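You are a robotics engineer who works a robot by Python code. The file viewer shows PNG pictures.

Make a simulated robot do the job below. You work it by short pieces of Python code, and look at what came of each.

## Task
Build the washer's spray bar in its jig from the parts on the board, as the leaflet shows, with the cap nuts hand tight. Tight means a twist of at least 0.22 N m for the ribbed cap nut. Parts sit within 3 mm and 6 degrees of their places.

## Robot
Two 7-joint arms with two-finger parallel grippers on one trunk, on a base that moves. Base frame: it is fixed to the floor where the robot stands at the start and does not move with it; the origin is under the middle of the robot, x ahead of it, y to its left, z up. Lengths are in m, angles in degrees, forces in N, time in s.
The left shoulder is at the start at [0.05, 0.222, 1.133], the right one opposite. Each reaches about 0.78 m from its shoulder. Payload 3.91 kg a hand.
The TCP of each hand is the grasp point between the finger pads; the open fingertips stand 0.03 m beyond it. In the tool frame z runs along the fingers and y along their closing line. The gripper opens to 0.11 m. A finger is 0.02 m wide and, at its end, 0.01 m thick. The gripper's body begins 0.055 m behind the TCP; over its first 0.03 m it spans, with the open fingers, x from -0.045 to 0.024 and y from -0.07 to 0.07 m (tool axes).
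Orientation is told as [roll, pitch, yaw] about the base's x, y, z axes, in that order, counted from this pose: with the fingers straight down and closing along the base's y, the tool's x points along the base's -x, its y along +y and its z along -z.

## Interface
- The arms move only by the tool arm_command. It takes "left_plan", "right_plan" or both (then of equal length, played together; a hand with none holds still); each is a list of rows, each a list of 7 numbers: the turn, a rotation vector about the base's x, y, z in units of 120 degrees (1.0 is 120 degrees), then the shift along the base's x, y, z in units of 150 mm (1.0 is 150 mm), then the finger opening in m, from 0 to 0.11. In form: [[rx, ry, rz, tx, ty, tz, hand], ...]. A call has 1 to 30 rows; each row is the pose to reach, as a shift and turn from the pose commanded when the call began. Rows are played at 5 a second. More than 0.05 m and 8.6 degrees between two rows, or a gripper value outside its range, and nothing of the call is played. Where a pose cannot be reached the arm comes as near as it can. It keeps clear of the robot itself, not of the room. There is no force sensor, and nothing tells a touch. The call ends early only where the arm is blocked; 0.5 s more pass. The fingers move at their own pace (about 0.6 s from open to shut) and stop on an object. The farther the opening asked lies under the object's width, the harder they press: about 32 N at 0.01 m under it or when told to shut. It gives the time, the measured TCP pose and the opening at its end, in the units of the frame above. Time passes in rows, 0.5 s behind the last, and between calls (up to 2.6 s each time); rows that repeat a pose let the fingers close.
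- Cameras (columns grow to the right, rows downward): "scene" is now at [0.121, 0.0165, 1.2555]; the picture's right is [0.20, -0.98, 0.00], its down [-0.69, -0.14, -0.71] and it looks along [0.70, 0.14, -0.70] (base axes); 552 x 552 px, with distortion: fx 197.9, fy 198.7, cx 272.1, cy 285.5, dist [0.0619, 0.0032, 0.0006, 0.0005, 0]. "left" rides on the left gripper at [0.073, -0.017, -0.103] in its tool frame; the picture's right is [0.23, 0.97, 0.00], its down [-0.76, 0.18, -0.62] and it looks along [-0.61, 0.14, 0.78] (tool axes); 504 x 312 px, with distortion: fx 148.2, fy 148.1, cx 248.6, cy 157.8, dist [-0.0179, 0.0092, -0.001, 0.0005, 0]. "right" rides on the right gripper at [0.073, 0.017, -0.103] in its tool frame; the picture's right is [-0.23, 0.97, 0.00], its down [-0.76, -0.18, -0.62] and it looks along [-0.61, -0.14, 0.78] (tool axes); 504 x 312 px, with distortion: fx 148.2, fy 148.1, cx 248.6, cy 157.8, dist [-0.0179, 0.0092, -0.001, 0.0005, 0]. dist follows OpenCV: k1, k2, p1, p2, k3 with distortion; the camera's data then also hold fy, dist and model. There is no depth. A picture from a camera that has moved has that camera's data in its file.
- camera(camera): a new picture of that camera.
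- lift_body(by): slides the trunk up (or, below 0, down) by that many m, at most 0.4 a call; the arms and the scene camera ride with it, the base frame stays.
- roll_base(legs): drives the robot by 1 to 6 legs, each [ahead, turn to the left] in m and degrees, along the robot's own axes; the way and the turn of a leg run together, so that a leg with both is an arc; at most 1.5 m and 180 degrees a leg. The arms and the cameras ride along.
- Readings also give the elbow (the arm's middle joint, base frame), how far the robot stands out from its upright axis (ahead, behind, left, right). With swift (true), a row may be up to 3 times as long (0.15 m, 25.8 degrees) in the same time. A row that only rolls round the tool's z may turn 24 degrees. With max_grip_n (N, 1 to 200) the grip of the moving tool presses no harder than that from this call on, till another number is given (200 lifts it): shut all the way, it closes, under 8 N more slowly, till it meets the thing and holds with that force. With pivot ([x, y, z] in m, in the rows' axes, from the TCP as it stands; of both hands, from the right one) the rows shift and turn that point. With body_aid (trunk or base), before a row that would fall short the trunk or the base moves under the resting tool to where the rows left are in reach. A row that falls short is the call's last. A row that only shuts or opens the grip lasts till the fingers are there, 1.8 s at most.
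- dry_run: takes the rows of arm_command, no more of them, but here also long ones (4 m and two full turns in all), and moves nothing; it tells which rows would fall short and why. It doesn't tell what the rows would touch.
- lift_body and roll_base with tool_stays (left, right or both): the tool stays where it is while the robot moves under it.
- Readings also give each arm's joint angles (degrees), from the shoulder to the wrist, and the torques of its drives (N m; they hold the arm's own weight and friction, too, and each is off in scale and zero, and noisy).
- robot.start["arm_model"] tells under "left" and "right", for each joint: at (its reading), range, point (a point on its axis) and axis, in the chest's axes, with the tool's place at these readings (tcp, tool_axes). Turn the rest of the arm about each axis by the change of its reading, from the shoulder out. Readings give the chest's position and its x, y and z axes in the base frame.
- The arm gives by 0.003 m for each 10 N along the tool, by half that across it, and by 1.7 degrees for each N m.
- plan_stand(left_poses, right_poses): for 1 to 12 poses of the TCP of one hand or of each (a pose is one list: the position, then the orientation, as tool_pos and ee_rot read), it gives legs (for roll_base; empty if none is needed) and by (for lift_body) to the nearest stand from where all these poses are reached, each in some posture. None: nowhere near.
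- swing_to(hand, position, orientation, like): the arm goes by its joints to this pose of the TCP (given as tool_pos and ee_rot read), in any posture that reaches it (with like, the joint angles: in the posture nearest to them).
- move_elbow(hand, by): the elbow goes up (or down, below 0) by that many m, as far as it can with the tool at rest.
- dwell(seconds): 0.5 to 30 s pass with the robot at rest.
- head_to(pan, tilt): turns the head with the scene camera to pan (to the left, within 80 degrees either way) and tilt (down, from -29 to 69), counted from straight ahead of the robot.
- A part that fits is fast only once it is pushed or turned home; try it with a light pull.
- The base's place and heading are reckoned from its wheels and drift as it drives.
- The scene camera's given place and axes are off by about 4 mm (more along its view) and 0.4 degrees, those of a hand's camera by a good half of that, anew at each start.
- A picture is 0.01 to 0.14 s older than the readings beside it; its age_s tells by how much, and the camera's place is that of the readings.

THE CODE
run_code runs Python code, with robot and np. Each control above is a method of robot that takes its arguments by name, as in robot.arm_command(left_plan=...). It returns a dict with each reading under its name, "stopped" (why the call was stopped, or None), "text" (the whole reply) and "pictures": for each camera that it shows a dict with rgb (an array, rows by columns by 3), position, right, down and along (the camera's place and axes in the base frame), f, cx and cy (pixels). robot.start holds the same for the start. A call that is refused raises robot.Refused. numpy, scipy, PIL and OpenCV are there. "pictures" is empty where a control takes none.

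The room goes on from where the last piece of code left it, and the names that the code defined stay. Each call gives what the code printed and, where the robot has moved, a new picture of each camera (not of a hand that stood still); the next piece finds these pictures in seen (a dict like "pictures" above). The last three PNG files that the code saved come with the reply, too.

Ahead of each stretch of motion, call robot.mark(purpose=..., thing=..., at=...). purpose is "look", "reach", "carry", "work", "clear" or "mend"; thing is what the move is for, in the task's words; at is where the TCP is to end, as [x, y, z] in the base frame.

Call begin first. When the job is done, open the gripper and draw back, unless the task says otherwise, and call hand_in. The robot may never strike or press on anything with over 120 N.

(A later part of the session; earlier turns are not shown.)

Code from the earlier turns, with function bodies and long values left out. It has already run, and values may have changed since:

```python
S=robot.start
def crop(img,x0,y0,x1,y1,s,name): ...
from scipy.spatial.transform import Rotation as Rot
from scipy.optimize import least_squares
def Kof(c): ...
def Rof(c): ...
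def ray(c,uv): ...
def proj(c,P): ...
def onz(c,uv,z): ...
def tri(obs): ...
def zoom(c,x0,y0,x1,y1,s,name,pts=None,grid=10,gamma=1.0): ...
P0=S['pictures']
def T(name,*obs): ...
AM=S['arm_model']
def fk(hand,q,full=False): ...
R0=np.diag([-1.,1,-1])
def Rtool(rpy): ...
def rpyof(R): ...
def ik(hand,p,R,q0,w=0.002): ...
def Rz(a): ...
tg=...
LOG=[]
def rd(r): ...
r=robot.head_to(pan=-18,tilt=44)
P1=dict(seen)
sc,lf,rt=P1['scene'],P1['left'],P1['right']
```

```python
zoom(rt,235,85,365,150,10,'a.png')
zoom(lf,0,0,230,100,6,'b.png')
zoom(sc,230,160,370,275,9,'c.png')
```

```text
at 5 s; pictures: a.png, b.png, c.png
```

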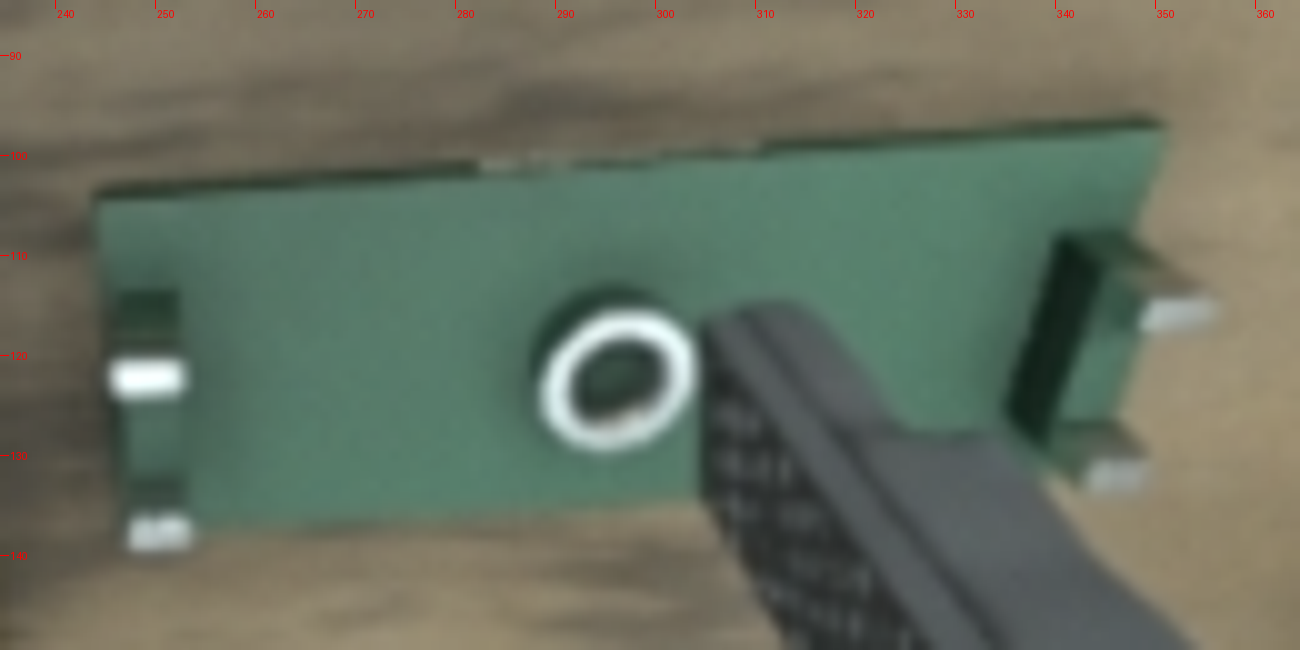

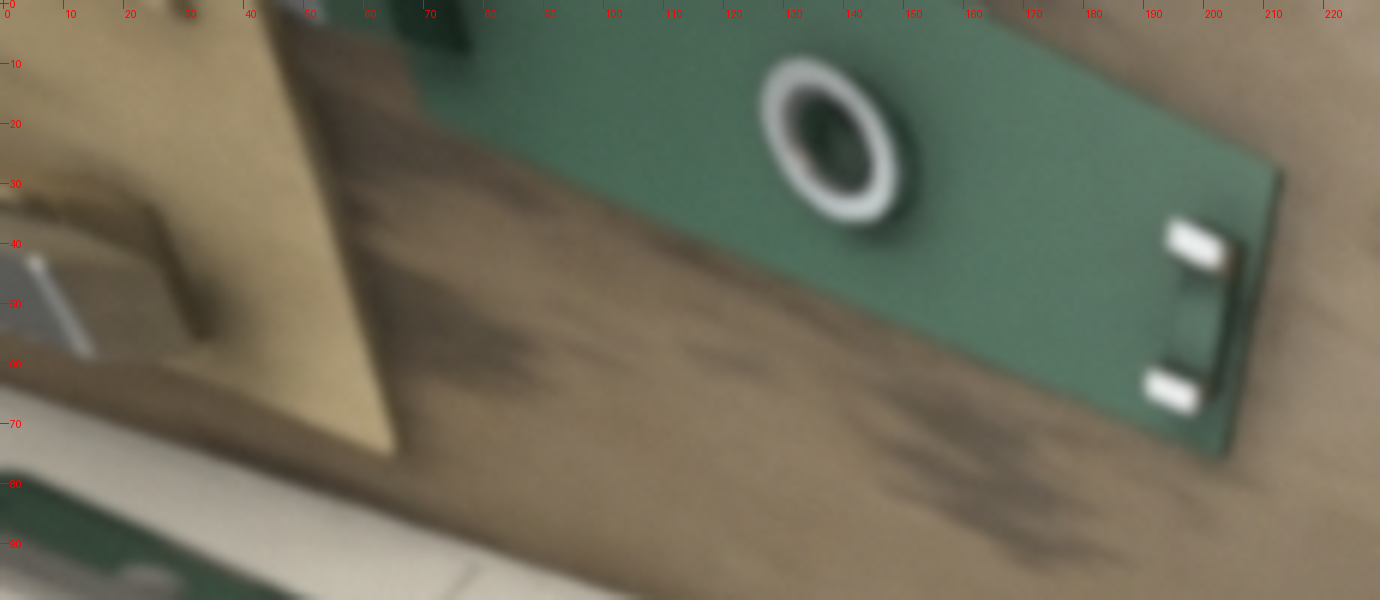

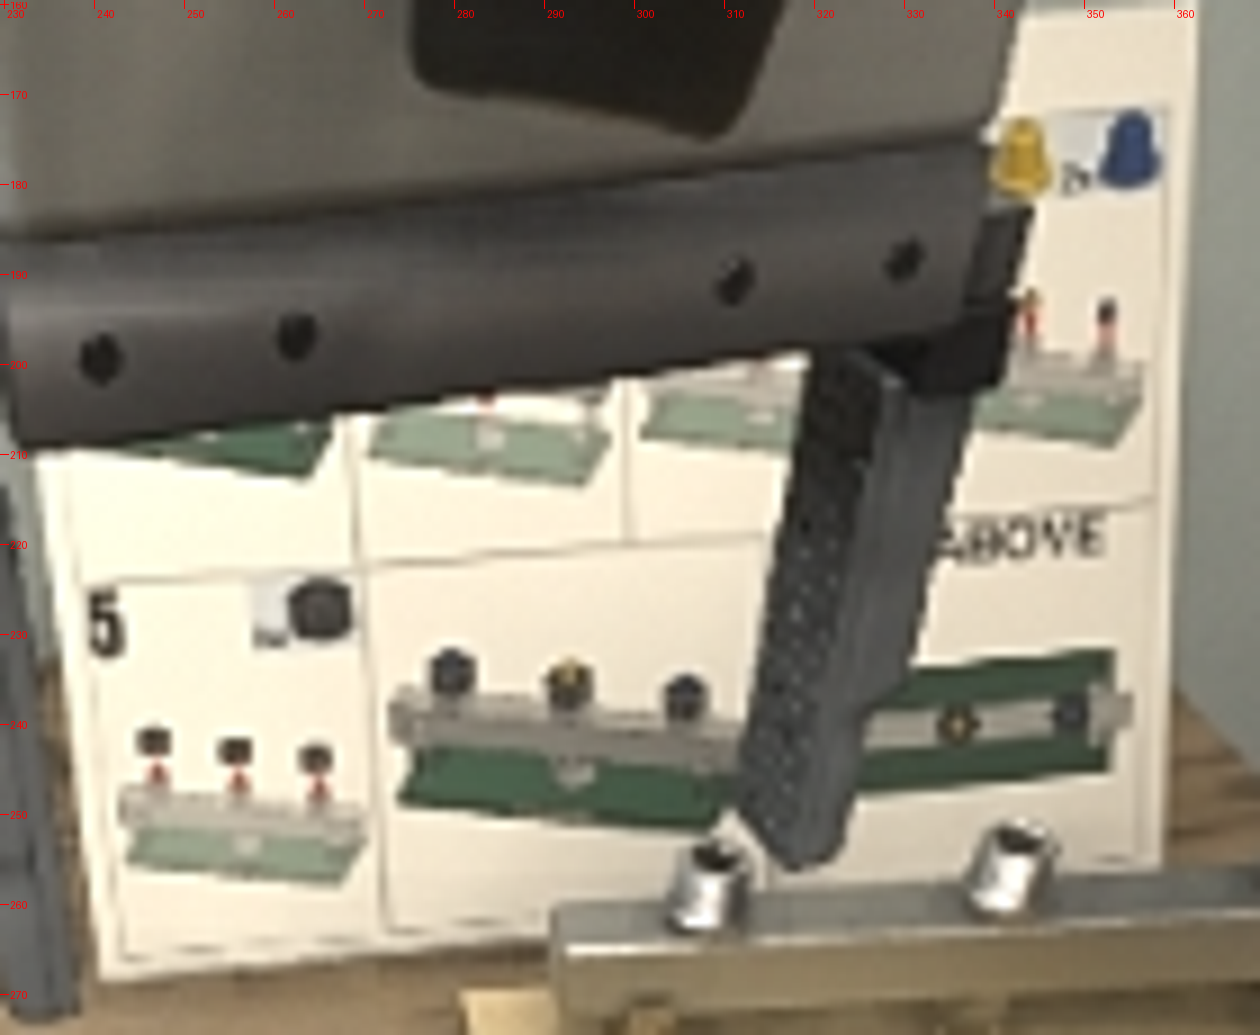

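```python
VIEWS={}  # name -> (cam dict, camera kind, stand)
OBS=[]
def addview(n,c,kind,stand=1): VIEWS[n]=(c,kind,stand)
for k in ('scene','left','right'):
    addview(k[0]+'0',P0[k],k,0); addview(k[0]+'1',P1[k],k,1)
def ob(v,sig=0.4,**kw):
    for k,uv in kw.items(): OBS.append((v,k,np.array(uv,float),sig))
ob('s0',bFL=(274.7,303.7),bFR=(403.5,301.5),bBL=(271.5,246.6),nutA=(360.3,286),nutB=(376.6,276.5),s1=(292.8,269.3),s2=(304,259.2),s3=(365.4,254.4),ring=(215.1,276.7),pFL=(165.8,278),pBL=(170.3,267.5),pFR=(256.5,272.2),pBR=(255.8,263),h1=(283.9,268.6),h2=(300,268.4),h3=(316,268.1),n1=(294.7,232.3),n2=(324.3,231.7))
ob('l0',bFL=(184.2,51.2),bFR=(26,47.5),bBL=(205,150),nutA=(82.8,72.2),nutB=(68.8,89.3),nutC=(112.3,121),s1=(170,105.6),s3=(94.4,129.2),ring=(257.8,94.2),pFL=(311.6,84),pBL=(308,103.8),pFR=(206,91.2),pBR=(210.2,109.8),h3=(147,111.6))
ob('r0',bFR=(218.5,163.2),nutA=(251,164.5),nutB=(240.3,177.5),s1=(312,163.2),ring=(398.5,127),pFL=(479.5,98),pBL=(471.5,116),h3=(289.5,172.2),h2=(304,167.6))
ob('s1',bFL=(296,346.5),bFR=(446.8,336.8),bBL=(280.5,269.6),nutA=(393.9,319),nutB=(409.1,305.4),nutC=(370.1,284.5),s1=(311.3,299.9),s2=(321.4,285.5),s3=(389.3,276.5),h1=(299.5,298),h2=(317.9,296.9),h3=(336.1,295.6),ytip=(349.6,316.9),n1=(309.1,254.8),n2=(342.9,252.4),n3=(376.5,250.5),ring=(220.7,315),pFL=(161,323.5),pBL=(165.7,307.7),pFR=(271.2,308.8),pBR=(268.6,295.7),jFL=(159.5,346.7),jFR=(278.2,329.1))
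ob('r1',bFL=(228.4,84.5),bFR=(84.5,85.4),bBL=(235.5,169.4),nutA=(131.8,105.3),nutB=(116.4,119.5),nutC=(152.1,146),s1=(209.5,132.5),s3=(133.5,153.1),h1=(220.4,136.8),h2=(202.9,136.8),h3=(185.1,136.8),ytip=(174,111.1),n1=(207.6,178.5),n3=(141,178.3),ring=(296.4,122.5),pFR=(249.3,122.3),pBR=(250.4,137.9),pFL=(352.5,115.8),pBL=(346.1,132.1),jFR=(244,104.5),jFL=(351.1,97.5))
ob('l1',ring=(137.8,23),pFL=(198.8,40.3),pBL=(195,64.7),bBL=(65.7,75.7),jFL=(212.8,27.8))
KINDS=['scene','left','right']
def corr(c,m,e=None,b=None):
    R=Rof(c); p=np.array(c['position'])+R.T@m[:3]; R=Rot.from_rotvec(m[3:]).as_matrix().T@R
    if e is not None:
        p=p+e[:3]; R=R@Rot.from_rotvec(e[3:]).as_matrix().T
    if b is not None:
        Q=Rz(np.degrees(b[2])); p=Q@p+np.array([b[0],b[1],0]); R=R@Q.T
    d=dict(c); d.update(position=p,right=R[0],down=R[1],along=R[2]); return d
MOUNT={k:np.zeros(6) for k in KINDS}; PTS={}; CV={}
from scipy.sparse import lil_matrix
def BA(verbose=True,extra=None,sp=0.0004,sr=0.08):
    cnt={}
    for v,k,uv,s in OBS: cnt.setdefault(k,[]).append((v,uv))
    names=[k for k in cnt if len(cnt[k])>1]
    vs=list(VIEWS); nv=len(vs)
    X0=[PTS[k] if k in PTS else tri([(VIEWS[v][0],uv) for v,uv in cnt[k]])[0] for k in names]
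    x0=np.r_[np.concatenate([MOUNT[k] for k in KINDS]),np.zeros(3),np.zeros(6*nv),np.ravel(X0)]
    byv={v:[(names.index(k),uv,s) for vv,k,uv,s in OBS if vv==v and k in names] for v in vs}
    d=np.radians(1)
    pm=np.array([.003,.003,.005,.3*d,.3*d,.3*d]+[.0018,.0018,.003,.2*d,.2*d,.2*d]*2+[.005,.005,.5*d]+[sp,sp,sp,sr*d,sr*d,sr*d]*nv)
    def cams(x):
        return {v:corr(VIEWS[v][0],x[6*KINDS.index(VIEWS[v][1]):][:6],x[21+6*i:27+6*i],x[18:21] if VIEWS[v][2]==0 else None) for i,v in enumerate(vs)}
    def res(x):
        X=x[21+6*nv:].reshape(-1,3); out=[x[:21+6*nv]/pm]; C=cams(x)
        for v in vs:
            if not byv[v]: continue
            idx=[a for a,_,_ in byv[v]]
            out.append(((proj(C[v],X[idx])-np.array([u for _,u,_ in byv[v]]))/np.array([[s] for _,_,s in byv[v]])).ravel())
        if extra: out.append(np.array(extra(dict(zip(names,X)))))
        return np.concatenate(out)
    s=least_squares(res,x0,x_scale=np.r_[pm,np.full(3*len(names),.002)],loss='soft_l1',f_scale=2,max_nfev=30)
    x=s.x; X=x[21+6*nv:].reshape(-1,3)
    cov=np.linalg.inv(s.jac.T@s.jac); sd=np.sqrt(np.diag(cov))
    for i,k in enumerate(KINDS): MOUNT[k]=x[6*i:6*i+6]
    CV.update(cams(x)); PTS.update(zip(names,X))
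    if verbose:
        for i,k in enumerate(KINDS): print(k,(MOUNT[k][:3]*1000).round(1),np.degrees(MOUNT[k][3:]).round(2),'sd',(sd[6*i:6*i+3]*1000).round(1),np.degrees(sd[6*i+3:6*i+6]).round(2))
        print('base0',x[18:21],'cost',s.cost,len(s.fun)-len(x))
        for i,k in enumerate(names):
            if verbose is True or k in verbose: print(k,X[i],(sd[21+6*nv+3*i:][:3]*1000).round(1))
        for v,k,uv,sg in OBS:
            if k in names:
                e=proj(CV[v],PTS[k])[0]-uv
                if np.abs(e).max()>2.2*sg: print('  out',v,k,e.round(1))
BA()
```

```text
scene [ 3.7 -2.8 -3.4] [0.38 0.17 0.34] sd [2.  2.1 2.1] [0.2  0.18 0.16]
left [ 0.2 -0.4  3.8] [0.02 0.19 0.06] sd [1.5 1.6 2.4] [0.18 0.17 0.14]
right [ 1.6 -0.4 -1.5] [-0.1  -0.03 -0.07] sd [1.5 1.4 2.2] [0.16 0.13 0.14]
base0 [0.001  0.0004 0.0031] cost 15.536165579490248 111
bFL [0.471  0.0771 0.8486] [2.2 1.9 4.2]
bFR [ 0.5504 -0.2622  0.8459] [2.9 4.1 4.6]
bBL [0.7397 0.1398 0.8501] [4.2 1.9 4.4]
nutA [ 0.566  -0.1493  0.8668] [2.8 3.2 4.2]
nutB [ 0.6161 -0.199   0.8671] [3.2 3.6 4.3]
s1 [0.5984 0.0444 0.8708] [3.  2.  4.1]
s2 [0.6581 0.0153 0.8703] [7.9 2.5 7.3]
s3 [ 0.7242 -0.1817  0.8686] [4.3 3.8 4.6]
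ring [0.5157 0.2631 0.8751] [2.4 1.7 3.8]
pFL [0.4599 0.3727 0.9009] [2.1 1.9 3.6]
pBL [0.5021 0.3852 0.901 ] [2.3 2.  3.7]
pFR [0.531  0.1414 0.8996] [2.5 1.7 3.9]
pBR [0.5738 0.1542 0.8978] [2.9 1.7 4. ]
h1 [0.6131 0.0743 0.8578] [4.3 2.  5.4]
h2 [0.6266 0.0237 0.8555] [3.8 2.2 4.7]
h3 [ 0.6372 -0.0265  0.8565] [3.3 2.4 4.3]
n1 [0.7196 0.0576 0.9286] [6.5 2.2 5.3]
n2 [ 0.7387 -0.0379  0.9309] [10.1  3.2  6.8]
nutC [ 0.6826 -0.1206  0.8688] [4.2 3.6 4.9]
ytip [ 0.5586 -0.048   0.8666] [4.  3.1 6.1]
n3 [ 0.7584 -0.1328  0.9326] [10.   5.8  7.5]
jFL [0.4307 0.3766 0.855 ] [2.  2.  4.1]
jFR [0.5069 0.1219 0.8561] [3.3 1.8 6. ]
at 5 s; pictures: none, as the robot has not moved
```

```python
print('leaf TR',tri([(CV['s0'],(349.3,150.3)),(CV['s1'],(362.6,160.2))]))
print('leaf BR',onz(CV['s1'],(358.7,256),0.845),'BL',onz(CV['s1'],(240.3,267.8),0.845))
print('leaf TL',tri([(CV['s0'],(232,152.7)),(CV['l1'],(62,218))]))
for nm,uv in dict(topFL=(292,264.5),topBL=(290.4,260),topFR=(392,259),topBR=(387,254.3)).items(): print(nm,onz(CV['s1'],uv,0.909))
from scipy.interpolate import CubicSpline, PchipInterpolator
STATE={}
def upd(r):
    for k,v in r.items():
        if k not in('pictures','text'): STATE[k]=v
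    return r
upd(r)
def pose(h): return np.array(STATE[h+'_tool_pos']),Rtool(STATE[h+'_ee_rot'])
def path(h,wps,n=None,vmax=0.036,wmax=7.0,grip=None,start=None):
    """wps: list of (pos, rpy); smooth path from the present pose; returns rows"""
    p0,Ra=start if start is not None else pose(h)
    e0=rpyof(Ra); P=[np.r_[p0,e0]]
    for p,e in wps:
        e=np.array(e,float); 
        if len(P)==1: P[0][5]+=360*np.round((e[2]-P[0][5])/360)
        P.append(np.r_[p,e])
    P=np.array(P); dP=np.diff(P,axis=0)
    L=np.maximum(np.linalg.norm(dP[:,:3],axis=1)/vmax,np.linalg.norm(dP[:,3:],axis=1)/wmax)+1e-6
    s=np.r_[0,np.cumsum(L)]; f=PchipInterpolator(s,P,axis=0)
    if n is None: n=int(min(30,max(2,np.ceil(s[-1]*1.3+1))))
    t=np.arange(1,n+1)/n
    a=min(0.5,max(0.2,2.5/n)); vv=1/(1-a)
    u=np.where(t<a,vv*t*t/(2*a),np.where(t>1-a,1-vv*(1-t)**2/(2*a),vv*(t-a/2)))
    Q=f(u*s[-1]); g0=GRIP[h]; g1=g0 if grip is None else grip
    rows=[]
    for i,q in enumerate(Q):
        rv=Rot.from_matrix(Rtool(q[3:])@Ra.T).as_rotvec()
        g=g0+(g1-g0)*min(1,(i+1)/max(1,0.7*n))
        rows.append(list(np.degrees(rv)/120)+list((q[:3]-p0)/0.15)+[g])
    return [[float(x) for x in r_] for r_ in rows]
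GRIP={'left':0.11,'right':0.11}
CAMT={'left':(np.array([0.073,-0.017,-0.103]),),'right':(np.array([0.073,0.017,-0.103]),)}
def camtool(h):
    c=P1[h]; p=np.array(r[h+'_tool_pos']); R=Rtool(r[h+'_ee_rot'])
    return R.T@(c['position']-p),Rof(c)@R
CAMT={h:camtool(h) for h in('left','right')}; print(CAMT)
def simcam(h,p,e):
    R=Rtool(e); c=dict(P1[h]); Rc=CAMT[h][1]@R.T
    c.update(position=np.array(p)+R@CAMT[h][0],right=Rc[0],down=Rc[1],along=Rc[2]); return c
jc=np.array([0.516,0.263,0.93]); jv=Rz(17.2)@np.array([0,1,0.])
for p,e in [([0.43,0.575,0.975],[0,0,0]),([0.44,0.56,0.975],[-15,0,0]),([0.44,0.56,0.975],[-20,0,10]),([0.44,0.55,0.97],[-25,0,15])]:
    c=simcam('left',p,e); print(p,e,c['position'],proj(c,[jc+jv*0.097,jc,jc-jv*0.097,jc-jv*0.097+[0,0,0.05],PTS['pFL'],PTS['pBL'],PTS['ring']]).round(0).tolist())
```

```text
leaf TR (array([ 1.0095, -0.0862,  1.0979]), [array([-0.,  0.]), array([ 0., -0.])])
leaf BR [ 0.8556 -0.1263  0.845 ] BL [0.7371 0.2748 0.845 ]
leaf TL (array([0.9123, 0.3168, 1.0931]), [array([-0.2,  1.7]), array([-2.8,  2.1])])
topFL [0.6939 0.1034 0.909 ]
topBL [0.7149 0.1094 0.909 ]
topFR [ 0.7553 -0.1819  0.909 ]
topBR [ 0.7783 -0.1744  0.909 ]
{'left': (array([ 0.0731, -0.0167, -0.1041]), array([[ 0.2277,  0.9737,  0.0017],
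       [-0.7603,  0.1789, -0.6244],
       [-0.6083,  0.1409,  0.7811]])), 'right': (array([ 0.0728,  0.0169, -0.1031]), array([[-0.2265,  0.974 , -0.0004],
       [-0.7628, -0.1776, -0.6218],
       [-0.6057, -0.1406,  0.7832]]))}
[0.43, 0.575, 0.975] [0, 0, 0] [0.3569 0.5583 1.0791] [[48.0, 131.0], [-45.0, 135.0], [-174.0, 137.0], [-499.0, 177.0], [78.0, 102.0], [103.0, 135.0], [23.0, 116.0]]
[0.44, 0.56, 0.975] [-15, 0, 0] [0.3669 0.5708 1.0799] [[112.0, 112.0], [65.0, 111.0], [25.0, 109.0], [-35.0, 118.0], [136.0, 91.0], [149.0, 121.0], [103.0, 102.0]]
[0.44, 0.56, 0.975] [-20, 0, 10] [0.3645 0.5669 1.0786] [[116.0, 82.0], [66.0, 70.0], [21.0, 59.0], [-52.0, 54.0], [144.0, 66.0], [153.0, 99.0], [107.0, 69.0]]
[0.44, 0.55, 0.97] [-25, 0, 15] [0.3619 0.559  1.0714] [[130.0, 72.0], [83.0, 54.0], [41.0, 38.0], [-25.0, 27.0], [160.0, 58.0], [164.0, 92.0], [123.0, 56.0]]
at 5 s; pictures: none, as the robot has not moved
```

```python
rr=path('right',[([0.59,0.05,1.02],[0,0,-25])],n=12)
ll=path('left',[([0.435,0.57,0.975],[-23,0,5])],n=12)
d=robot.dry_run(left_plan=ll,right_plan=rr); print(d['text'])
```

```text
left hand would fall short: row 10, 11, 12 (row 10: joint 7 at its end (1 is at the shoulder); short by 0.006 m and 1.0 degrees; another posture of the arm reaches the last pose; with body_aid the robot looks for a place from which the rows are in reach)
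at 5 s; pictures: scene
```

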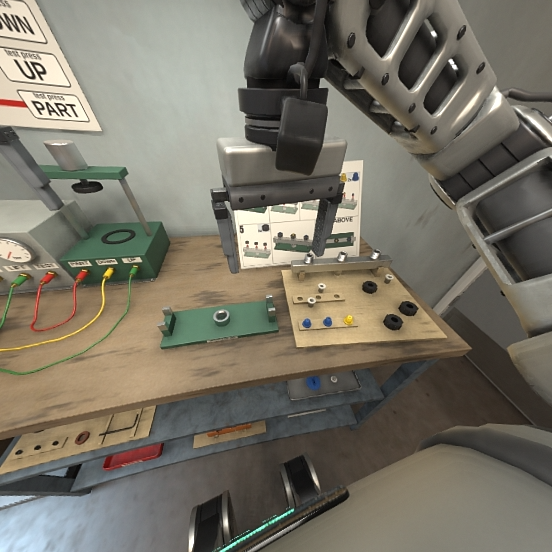

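```python
pl,el=[0.44,0.565,0.975],[-25,3,16]
c=simcam('left',pl,el); print(c['position'],proj(c,[jc+jv*0.097,jc,jc-jv*0.097,jc-jv*0.097+[0,0,0.05],PTS['pFL'],PTS['pBL'],PTS['ring']]).round(0).tolist())
ll=path('left',[(pl,el)],n=12)
d=robot.dry_run(left_plan=ll,right_plan=rr); print(d['text'])
```

```text
[0.367  0.5741 1.0801] [[125.0, 64.0], [79.0, 46.0], [37.0, 28.0], [-35.0, 12.0], [156.0, 53.0], [159.0, 86.0], [120.0, 51.0]]
every row is in reach
at 5 s; pictures: scene
```

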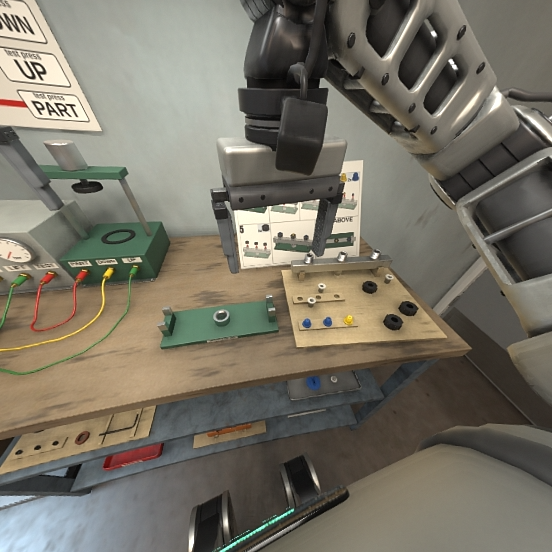

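```python
pl,el=[0.44,0.555,0.975],[-30,5,15]
ll=path('left',[(pl,el)],n=12)
d=robot.dry_run(left_plan=ll,right_plan=rr); print(d['text'])
def go(left=None,right=None,**kw):
    a={}
    if left is not None: a['left_plan']=left; GRIP['left']=left[-1][6]
    if right is not None: a['right_plan']=right; GRIP['right']=right[-1][6]
    r=upd(robot.arm_command(**a,**kw)); LOG.append(r)
    print('t',r['t'],'stopped',r['stopped'],'R',r['right_tool_pos'],r['right_ee_rot'],r['right_grip_width'],'q',r['right_joint angles'],'tau',r['right_joint torques'])
    return r
if 'every row' in d['text']:
    robot.mark(purpose='reach',thing='spray bar',at=[0.739,-0.038,0.912])
    r=go(ll,rr); rd(r); print(r['pictures'].keys())
```

```text
every row is in reach
t 8.1 stopped None R [0.5898, 0.0517, 1.0196] [0.1, 0.1, -24.7] 0.1098 q [100.2, 54.1, -88.2, 108.6, -80.9, 97.5, -74.0] tau [11.13, 0.38, 5.6, -0.84, 0.12, 0.12, 0.08]
stopped None t 8.1
  left_tool_pos [0.4392, 0.5558, 0.9765]
  left_ee_rot [-30.2, 5.0, 14.8]
  right_tool_pos [0.5898, 0.0517, 1.0196]
  right_ee_rot [0.1, 0.1, -24.7]
  right_grip_width 0.1098
  right_joint angles [100.2, 54.1, -88.2, 108.6, -80.9, 97.5, -74.0]
  right_joint torques [11.13, 0.38, 5.6, -0.84, 0.12, 0.12, 0.08]
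  robot x, y, heading [0.1168, 0.0745, 25.8]
  chest position [0.1163, 0.073, 1.1334]
  head pan, tilt [-18.0, 44.0]
dict_keys([])
at 8 s; pictures: scene, right, left
```

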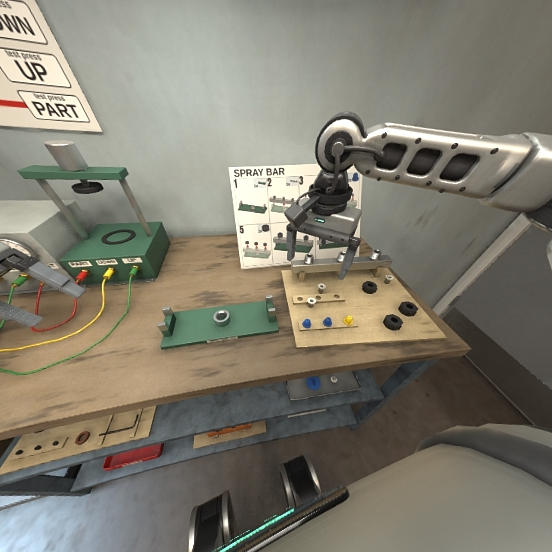

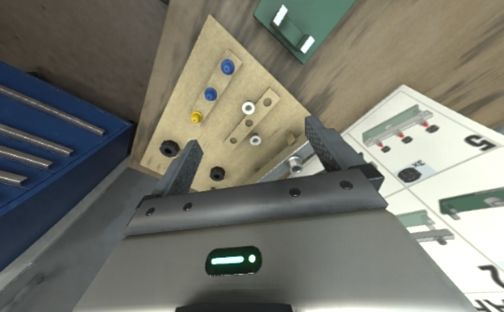

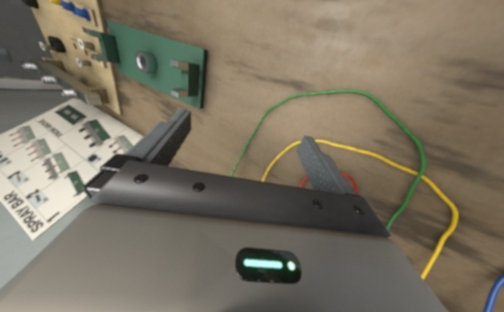

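```python
P2=dict(seen)
zoom(P2['right'],150,0,330,190,6,'a.png')
zoom(P2['left'],30,0,220,120,8,'b.png')
zoom(P2['scene'],275,195,405,300,9,'c.png')
print(P2['scene']['position'],P1['scene']['position'],P2['scene']['along'],P1['scene']['along'])
```

```text
[0.2344 0.103  1.257 ] [0.2344 0.103  1.256 ] [ 0.7119  0.0997 -0.6952] [ 0.7119  0.0998 -0.6952]
at 8 s; pictures: a.png, b.png, c.png
```

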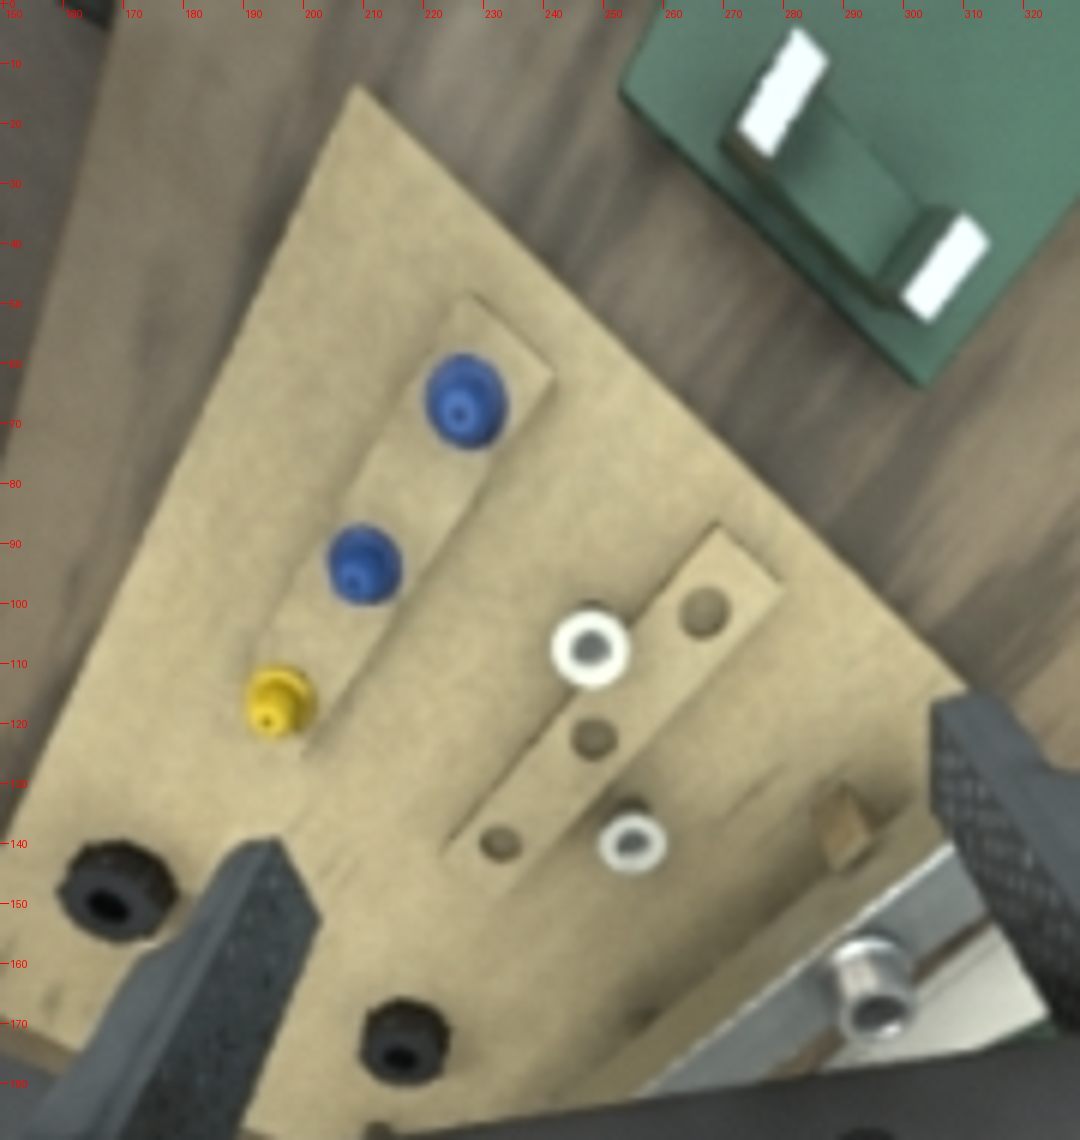

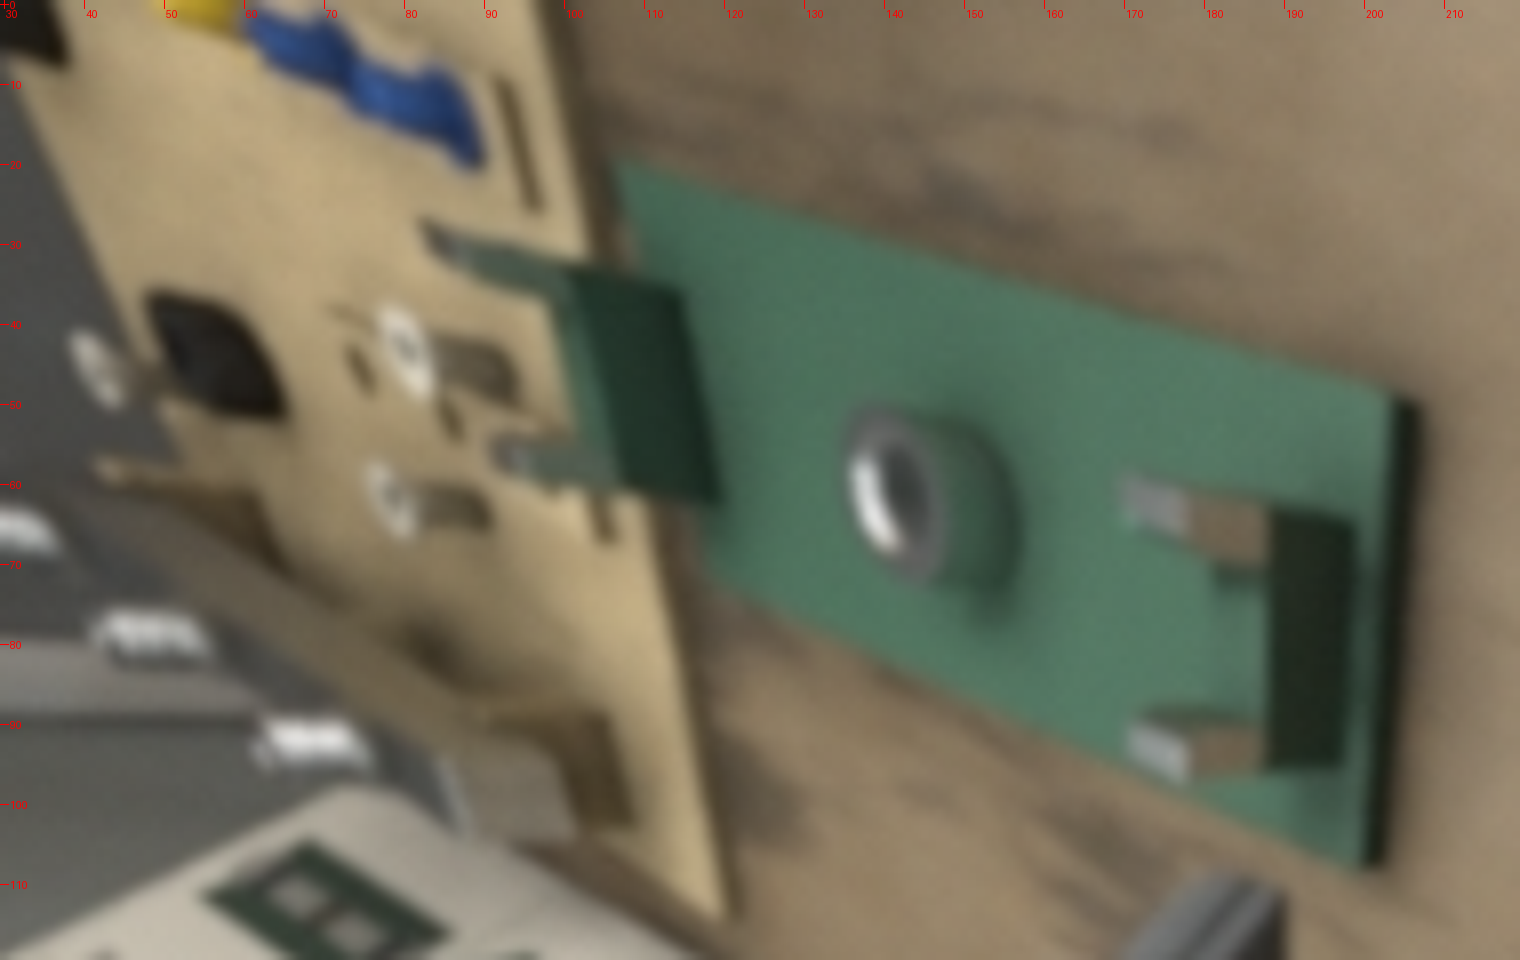

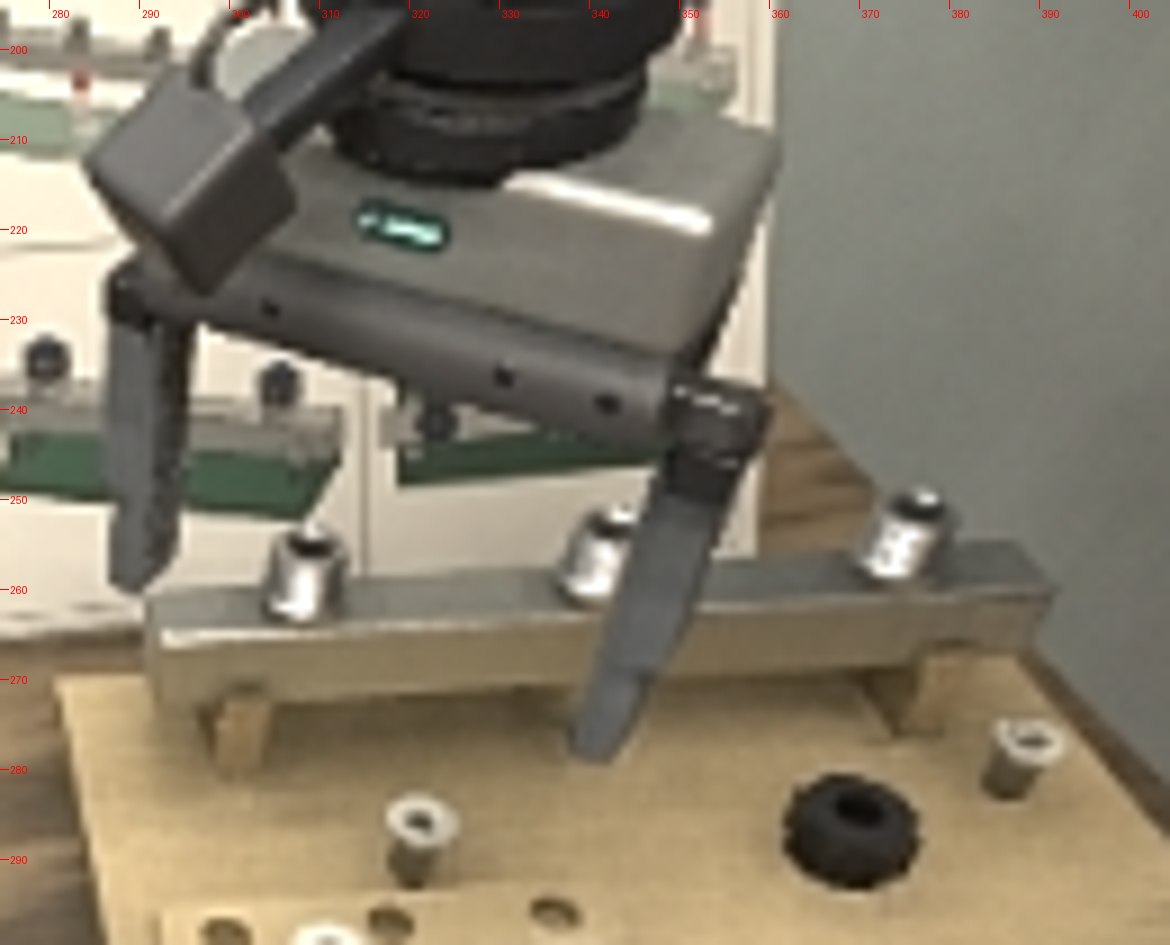

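```python
def obz(v,x0,y0,s,sig=0.4,**kw):
    ob(v,sig,**{k:(x0+X/s-.5,y0+Y/s-.5) for k,(X,Y) in kw.items()})
addview('r2',P2['right'],'right'); addview('l2',P2['left'],'left')
obz('r2',150,0,6,bFL=(357,84),jFR=(620,89),jBR=(920,387),pFR=(782.5,92.5),pBR=(945,268),s1=(590,649),s2=(632,843),h1=(705,612),h2=(594,739),h3=(501,844),nutA=(107,905),nutC=(400,1057),ytip=(266,720),b1=(459,413),b2=(353,581),n1=(878,1012))
obz('l2',30,0,8,0.6,ring=(895,490),pFL=(1153,505),pBL=(1157,752),pFR=(442,245),pBR=(510,456),s1=(406,350),s2=(393,499),s3=(97,369),bBL=(723,918),jFL=(1392,398),jBL=(1360,867),jFR=(610,155))
ob('l1',jBL=(203.5,75.7))
obz('s1',275,240,8,0.5,b1=(260,638),b2=(428,627))
BA()
```

```text
scene [ 5.8 -1.8 -4.5] [0.39 0.24 0.25] sd [1.8 1.8 1.6] [0.19 0.17 0.14]
left [ 0.1 -0.1  4. ] [-0.11  0.09  0.12] sd [1.4 1.4 1.7] [0.15 0.14 0.13]
right [-0.2 -1.3 -1.4] [-0.18 -0.2  -0.08] sd [1.  1.3 1.4] [0.15 0.12 0.12]
base0 [ 0.0008 -0.0012  0.0033] cost 24.846442621290564 162
bFL [0.4728 0.0731 0.8444] [1.  1.  2.1]
bFR [ 0.5516 -0.268   0.8439] [1.5 2.  2.8]
bBL [0.7442 0.1366 0.8459] [1.9 1.3 2.3]
nutA [ 0.5673 -0.1543  0.8649] [1.3 1.4 2.4]
nutB [ 0.6177 -0.2044  0.8653] [1.7 1.7 2.7]
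s1 [0.6003 0.0404 0.8684] [1.2 1.  2.1]
s2 [0.6604 0.011  0.868 ] [1.6 1.2 2.3]
s3 [ 0.7263 -0.1867  0.8675] [2.1 1.9 2.7]
ring [0.5181 0.2616 0.8706] [1.1 1.2 1.8]
pFL [0.4619 0.3725 0.8962] [1.2 1.4 1.6]
pBL [0.5046 0.3852 0.8964] [1.2 1.4 1.7]
pFR [0.5328 0.1387 0.8963] [1.  1.  1.8]
pBR [0.5753 0.1515 0.8958] [1.1 1.1 1.9]
h1 [0.6165 0.0706 0.8538] [1.6 1.1 2.8]
h2 [0.6287 0.0195 0.853 ] [1.6 1.1 2.6]
h3 [ 0.6396 -0.031   0.8538] [1.6 1.2 2.5]
n1 [0.7233 0.0538 0.926 ] [3.5 1.2 3.4]
n2 [ 0.7418 -0.0423  0.9289] [9.6 2.3 6.1]
nutC [ 0.6852 -0.1258  0.8664] [2.3 2.1 3.2]
ytip [ 0.5567 -0.0505  0.8693] [1.3 1.3 2.6]
n3 [ 0.7599 -0.1371  0.9322] [9.3 5.1 6.8]
jFL [0.4326 0.3766 0.8494] [1.2 1.4 1.8]
jFR [0.5103 0.1186 0.8508] [1.1 1.  2. ]
b1 [0.5337 0.0515 0.8704] [1.1 1.1 2.8]
b2 [0.545  0.0012 0.8704] [1.2 1.3 2.8]
jBL [0.5256 0.4046 0.8492] [1.7 1.8 2.8]
at 8 s; pictures: none, as the robot has not moved
```

```python
N=[onz(CV['s1'],uv,0.926) for uv in [(309.1,254.8),(342.9,252.4),(376.5,250.5)]]
print(N,np.degrees(np.arctan2(*(N[2]-N[0])[[0,1]]*[1,-1])),np.linalg.norm(N[2]-N[0]))
rr=path('right',[([0.70,-0.015,0.995],[0,0,-63]),([0.744,-0.043,0.968],[0,0,-77])],grip=0.07)
d=robot.dry_run(right_plan=rr); print(len(rr),d['text'])
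if 'every row' in d['text']: r=go(right=rr)
```

```text
[array([0.7236, 0.0534, 0.926 ]), array([ 0.748 , -0.0442,  0.926 ]), array([ 0.7693, -0.1412,  0.926 ])] 13.219036924116951 0.19989222636006526
11 every row is in reach
t 10.5 stopped None R [0.7445, -0.0446, 0.9677] [-0.4, -0.2, -77.5] 0.07 q [96.4, 55.2, -94.6, 74.1, -86.7, 92.1, -57.7] tau [12.08, 0.09, 5.4, -0.29, 0.04, -0.07, 0.16]
at 11 s; pictures: scene, right
```

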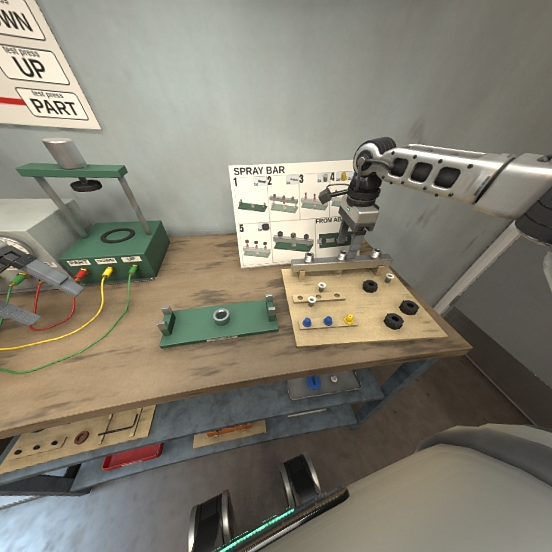

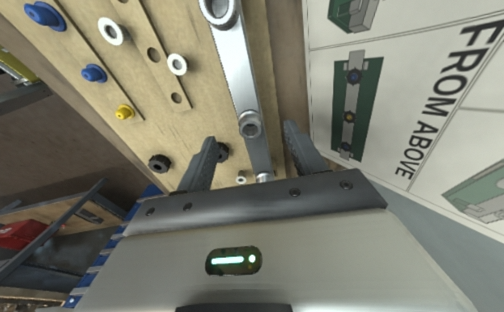

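```python
P3=dict(seen)
zoom(P3['right'],180,0,340,200,6,'a.png')
zoom(P3['right'],10,0,210,190,6,'b.png')
zoom(P3['right'],300,0,504,230,5,'c.png')
```

```text
at 11 s; pictures: a.png, b.png, c.png
```

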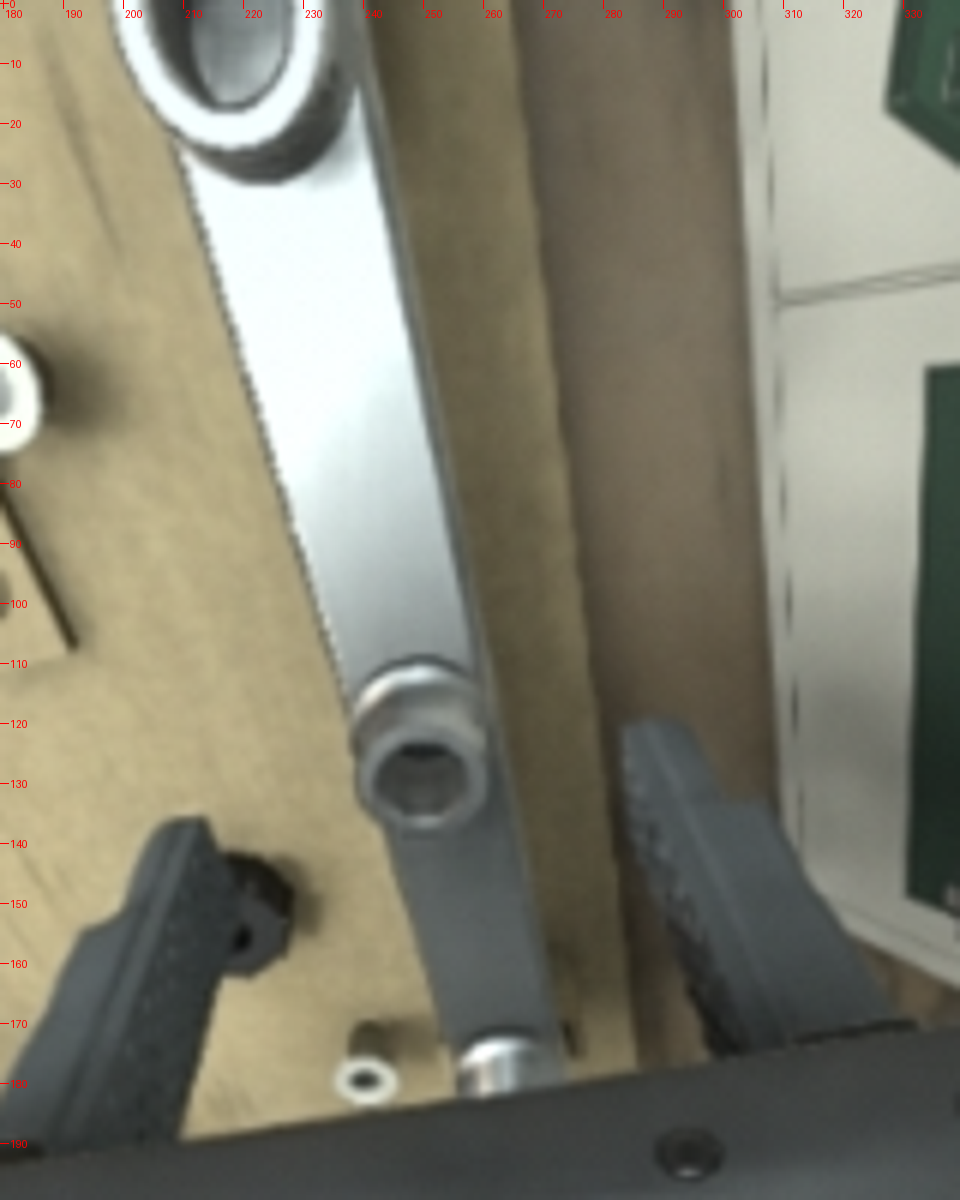

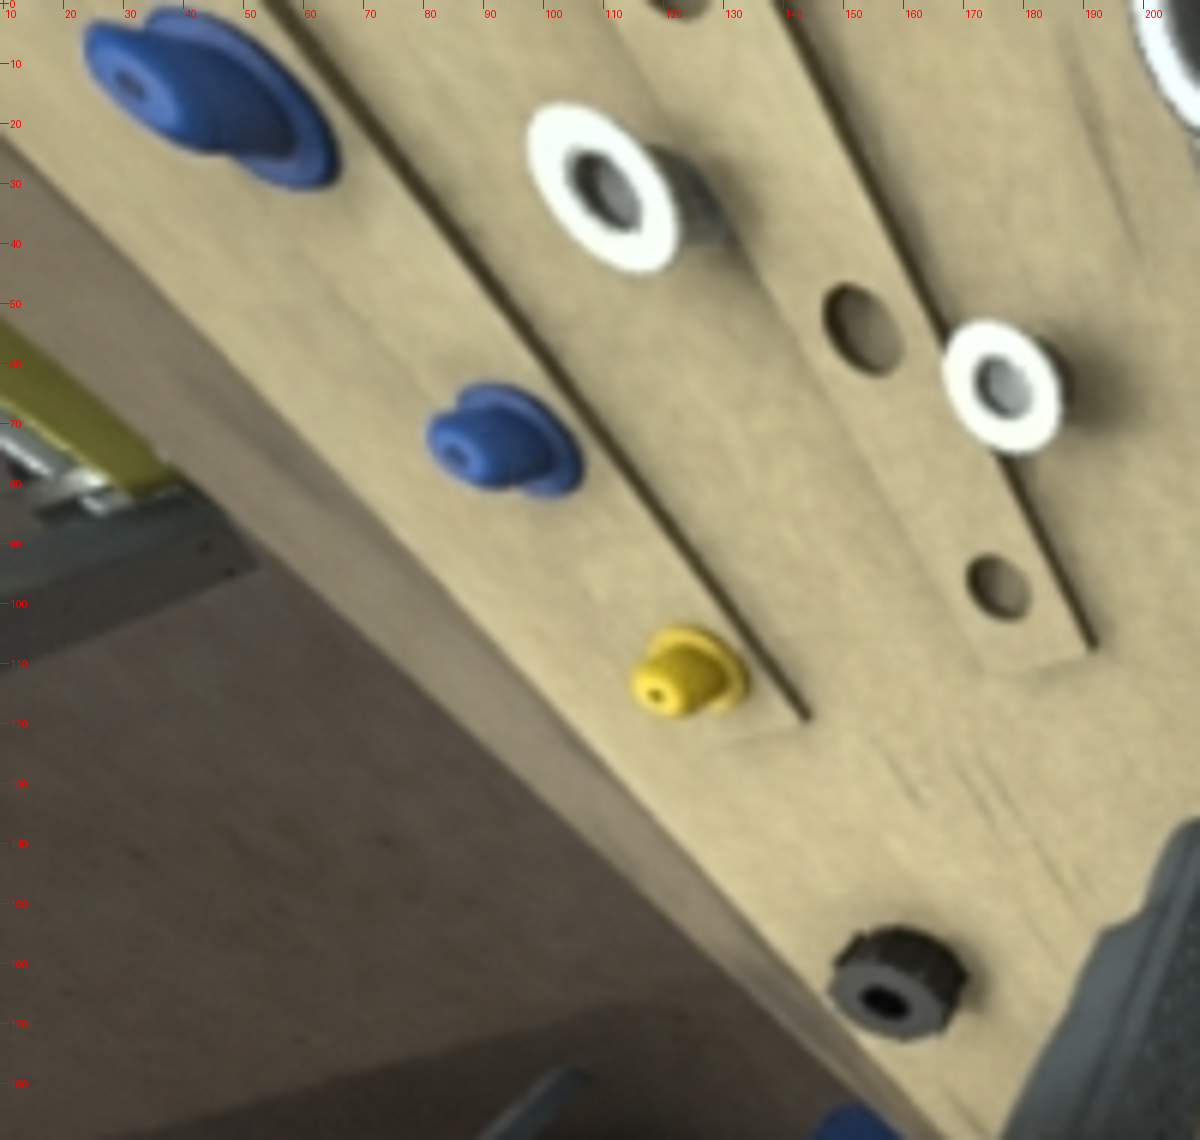

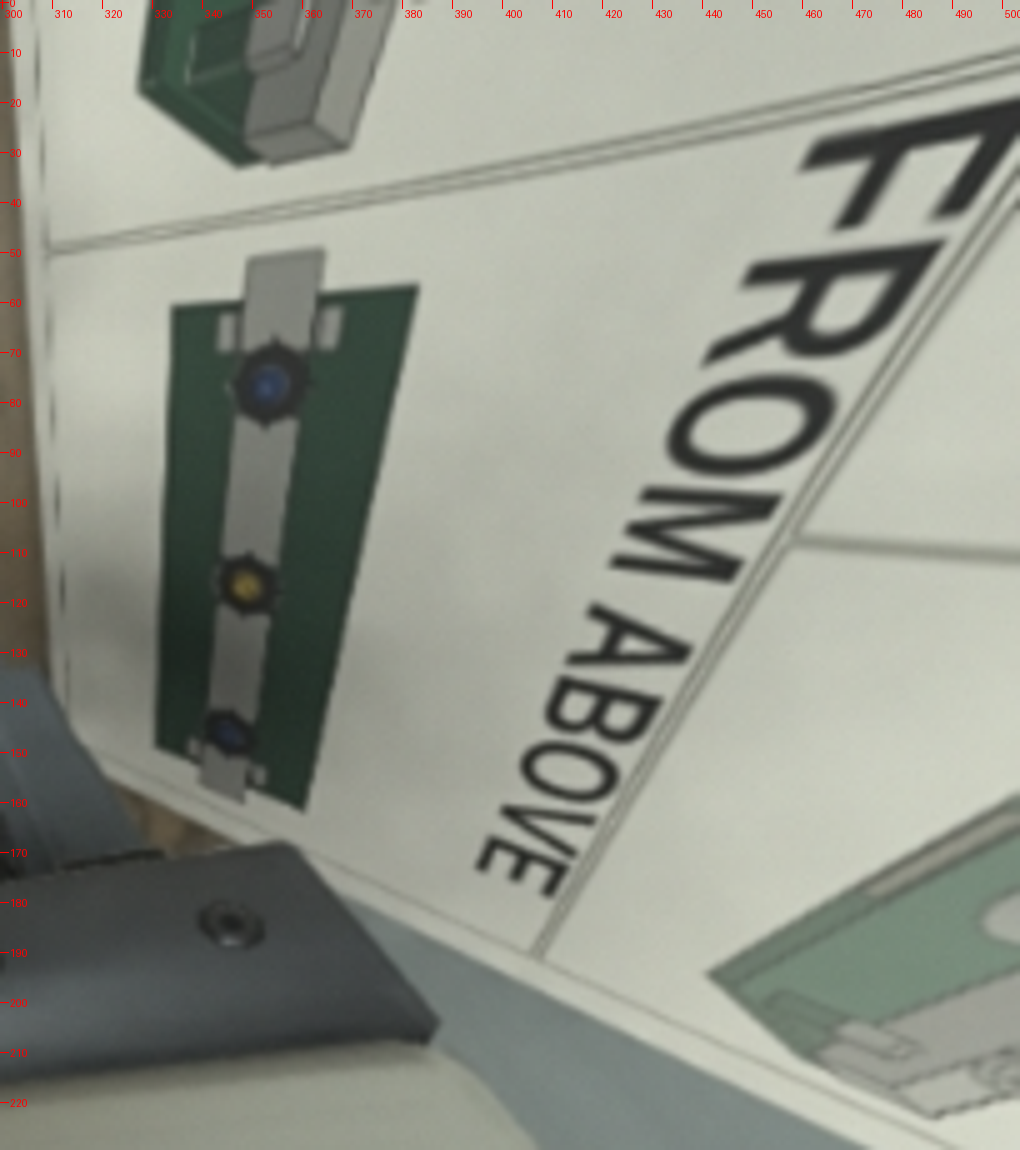

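```python
addview('r3',P3['right'],'right')
obz('r3',180,0,6,n2=(422,778),s3=(365,1080))
obz('r3',10,0,6,b1=(131,86),b2=(455,457),ytip=(656,694),s1=(603,188),s2=(1003,387),h2=(863,330),h3=(998,587),nutA=(885,1000))
BA()
def zp(x0,y0,s,X,Y): return (x0+X/s-.5,y0+Y/s-.5)
for z in (0.903,0.906,0.909):
    E=[onz(CV['r3'],zp(180,0,6,*p),z) for p in [(181,160),(340,680),(447,1050),(372,40),(490,680),(562,1040)]]
    print(z,np.array([Rz(-13)@e for e in E]).round(4).tolist())
print(Rz(-13)@PTS['n2'],Rz(-13)@PTS['n1'])
```

```text
scene [ 5.9 -1.4 -4.7] [0.42 0.25 0.28] sd [1.8 1.8 1.5] [0.18 0.17 0.14]
left [-0.3 -0.5  3.5] [-0.08  0.04  0.15] sd [1.4 1.4 1.7] [0.14 0.13 0.13]
right [-0.3 -2.  -2. ] [-0.22 -0.22 -0.06] sd [0.9 1.2 1.3] [0.14 0.11 0.12]
base0 [ 0.001  -0.0008  0.0034] cost 27.964095002812996 182
bFL [0.4721 0.0731 0.8453] [0.8 0.8 2. ]
bFR [ 0.5503 -0.267   0.8451] [1.1 1.5 2.5]
bBL [0.7427 0.1364 0.8472] [1.5 1.1 2.1]
nutA [ 0.5663 -0.1538  0.8656] [0.7 0.8 2. ]
nutB [ 0.6164 -0.2037  0.8663] [1.3 1.4 2.4]
s1 [0.5989 0.0408 0.8699] [0.7 0.7 1.8]
s2 [0.6588 0.0112 0.8694] [0.8 0.7 1.9]
s3 [ 0.7239 -0.1855  0.8693] [1.  1.1 2.2]
ring [0.5173 0.2612 0.8716] [1.  1.1 1.6]
pFL [0.4613 0.372  0.8971] [1.1 1.2 1.5]
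pBL [0.5039 0.3846 0.8973] [1.1 1.3 1.6]
pFR [0.532  0.1385 0.8973] [0.8 0.9 1.7]
pBR [0.5743 0.1512 0.8968] [0.8 0.9 1.7]
h1 [0.6153 0.0706 0.855 ] [1.4 0.9 2.6]
h2 [0.6271 0.0197 0.8545] [0.8 0.7 1.9]
h3 [ 0.6385 -0.0307  0.8548] [0.8 0.7 1.9]
n1 [0.7215 0.0539 0.9272] [3.2 1.  3.2]
n2 [ 0.7439 -0.0431  0.9279] [0.9 1.  2.1]
nutC [ 0.6838 -0.1254  0.8674] [2.  1.9 3.1]
ytip [ 0.5555 -0.0499  0.8705] [0.7 0.7 1.9]
n3 [ 0.758  -0.1366  0.9333] [9.1 4.9 6.7]
jFL [0.432  0.3761 0.8503] [1.1 1.3 1.7]
jFR [0.5094 0.1185 0.852 ] [0.8 0.9 1.8]
b1 [0.5328 0.0513 0.8708] [0.8 0.8 1.9]
b2 [0.5441 0.0007 0.8707] [0.8 0.7 1.9]
jBL [0.525  0.4038 0.8499] [1.7 1.7 2.8]
0.903 [[0.7014, -0.1191, 0.903], [0.7014, -0.1978, 0.903], [0.6997, -0.3026, 0.903], [0.731, -0.1141, 0.903], [0.7299, -0.2047, 0.903], [0.7301, -0.306, 0.903]]
0.906 [[0.702, -0.1193, 0.906], [0.702, -0.1967, 0.906], [0.7003, -0.2997, 0.906], [0.731, -0.1144, 0.906], [0.7299, -0.2034, 0.906], [0.7301, -0.3029, 0.906]]
0.909 [[0.7026, -0.1196, 0.909], [0.7025, -0.1956, 0.909], [0.7009, -0.2967, 0.909], [0.7311, -0.1148, 0.909], [0.73, -0.2022, 0.909], [0.7302, -0.2999, 0.909]]
[ 0.7152 -0.2093  0.9279] [ 0.7152 -0.1098  0.9272]
at 11 s; pictures: none, as the robot has not moved
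```

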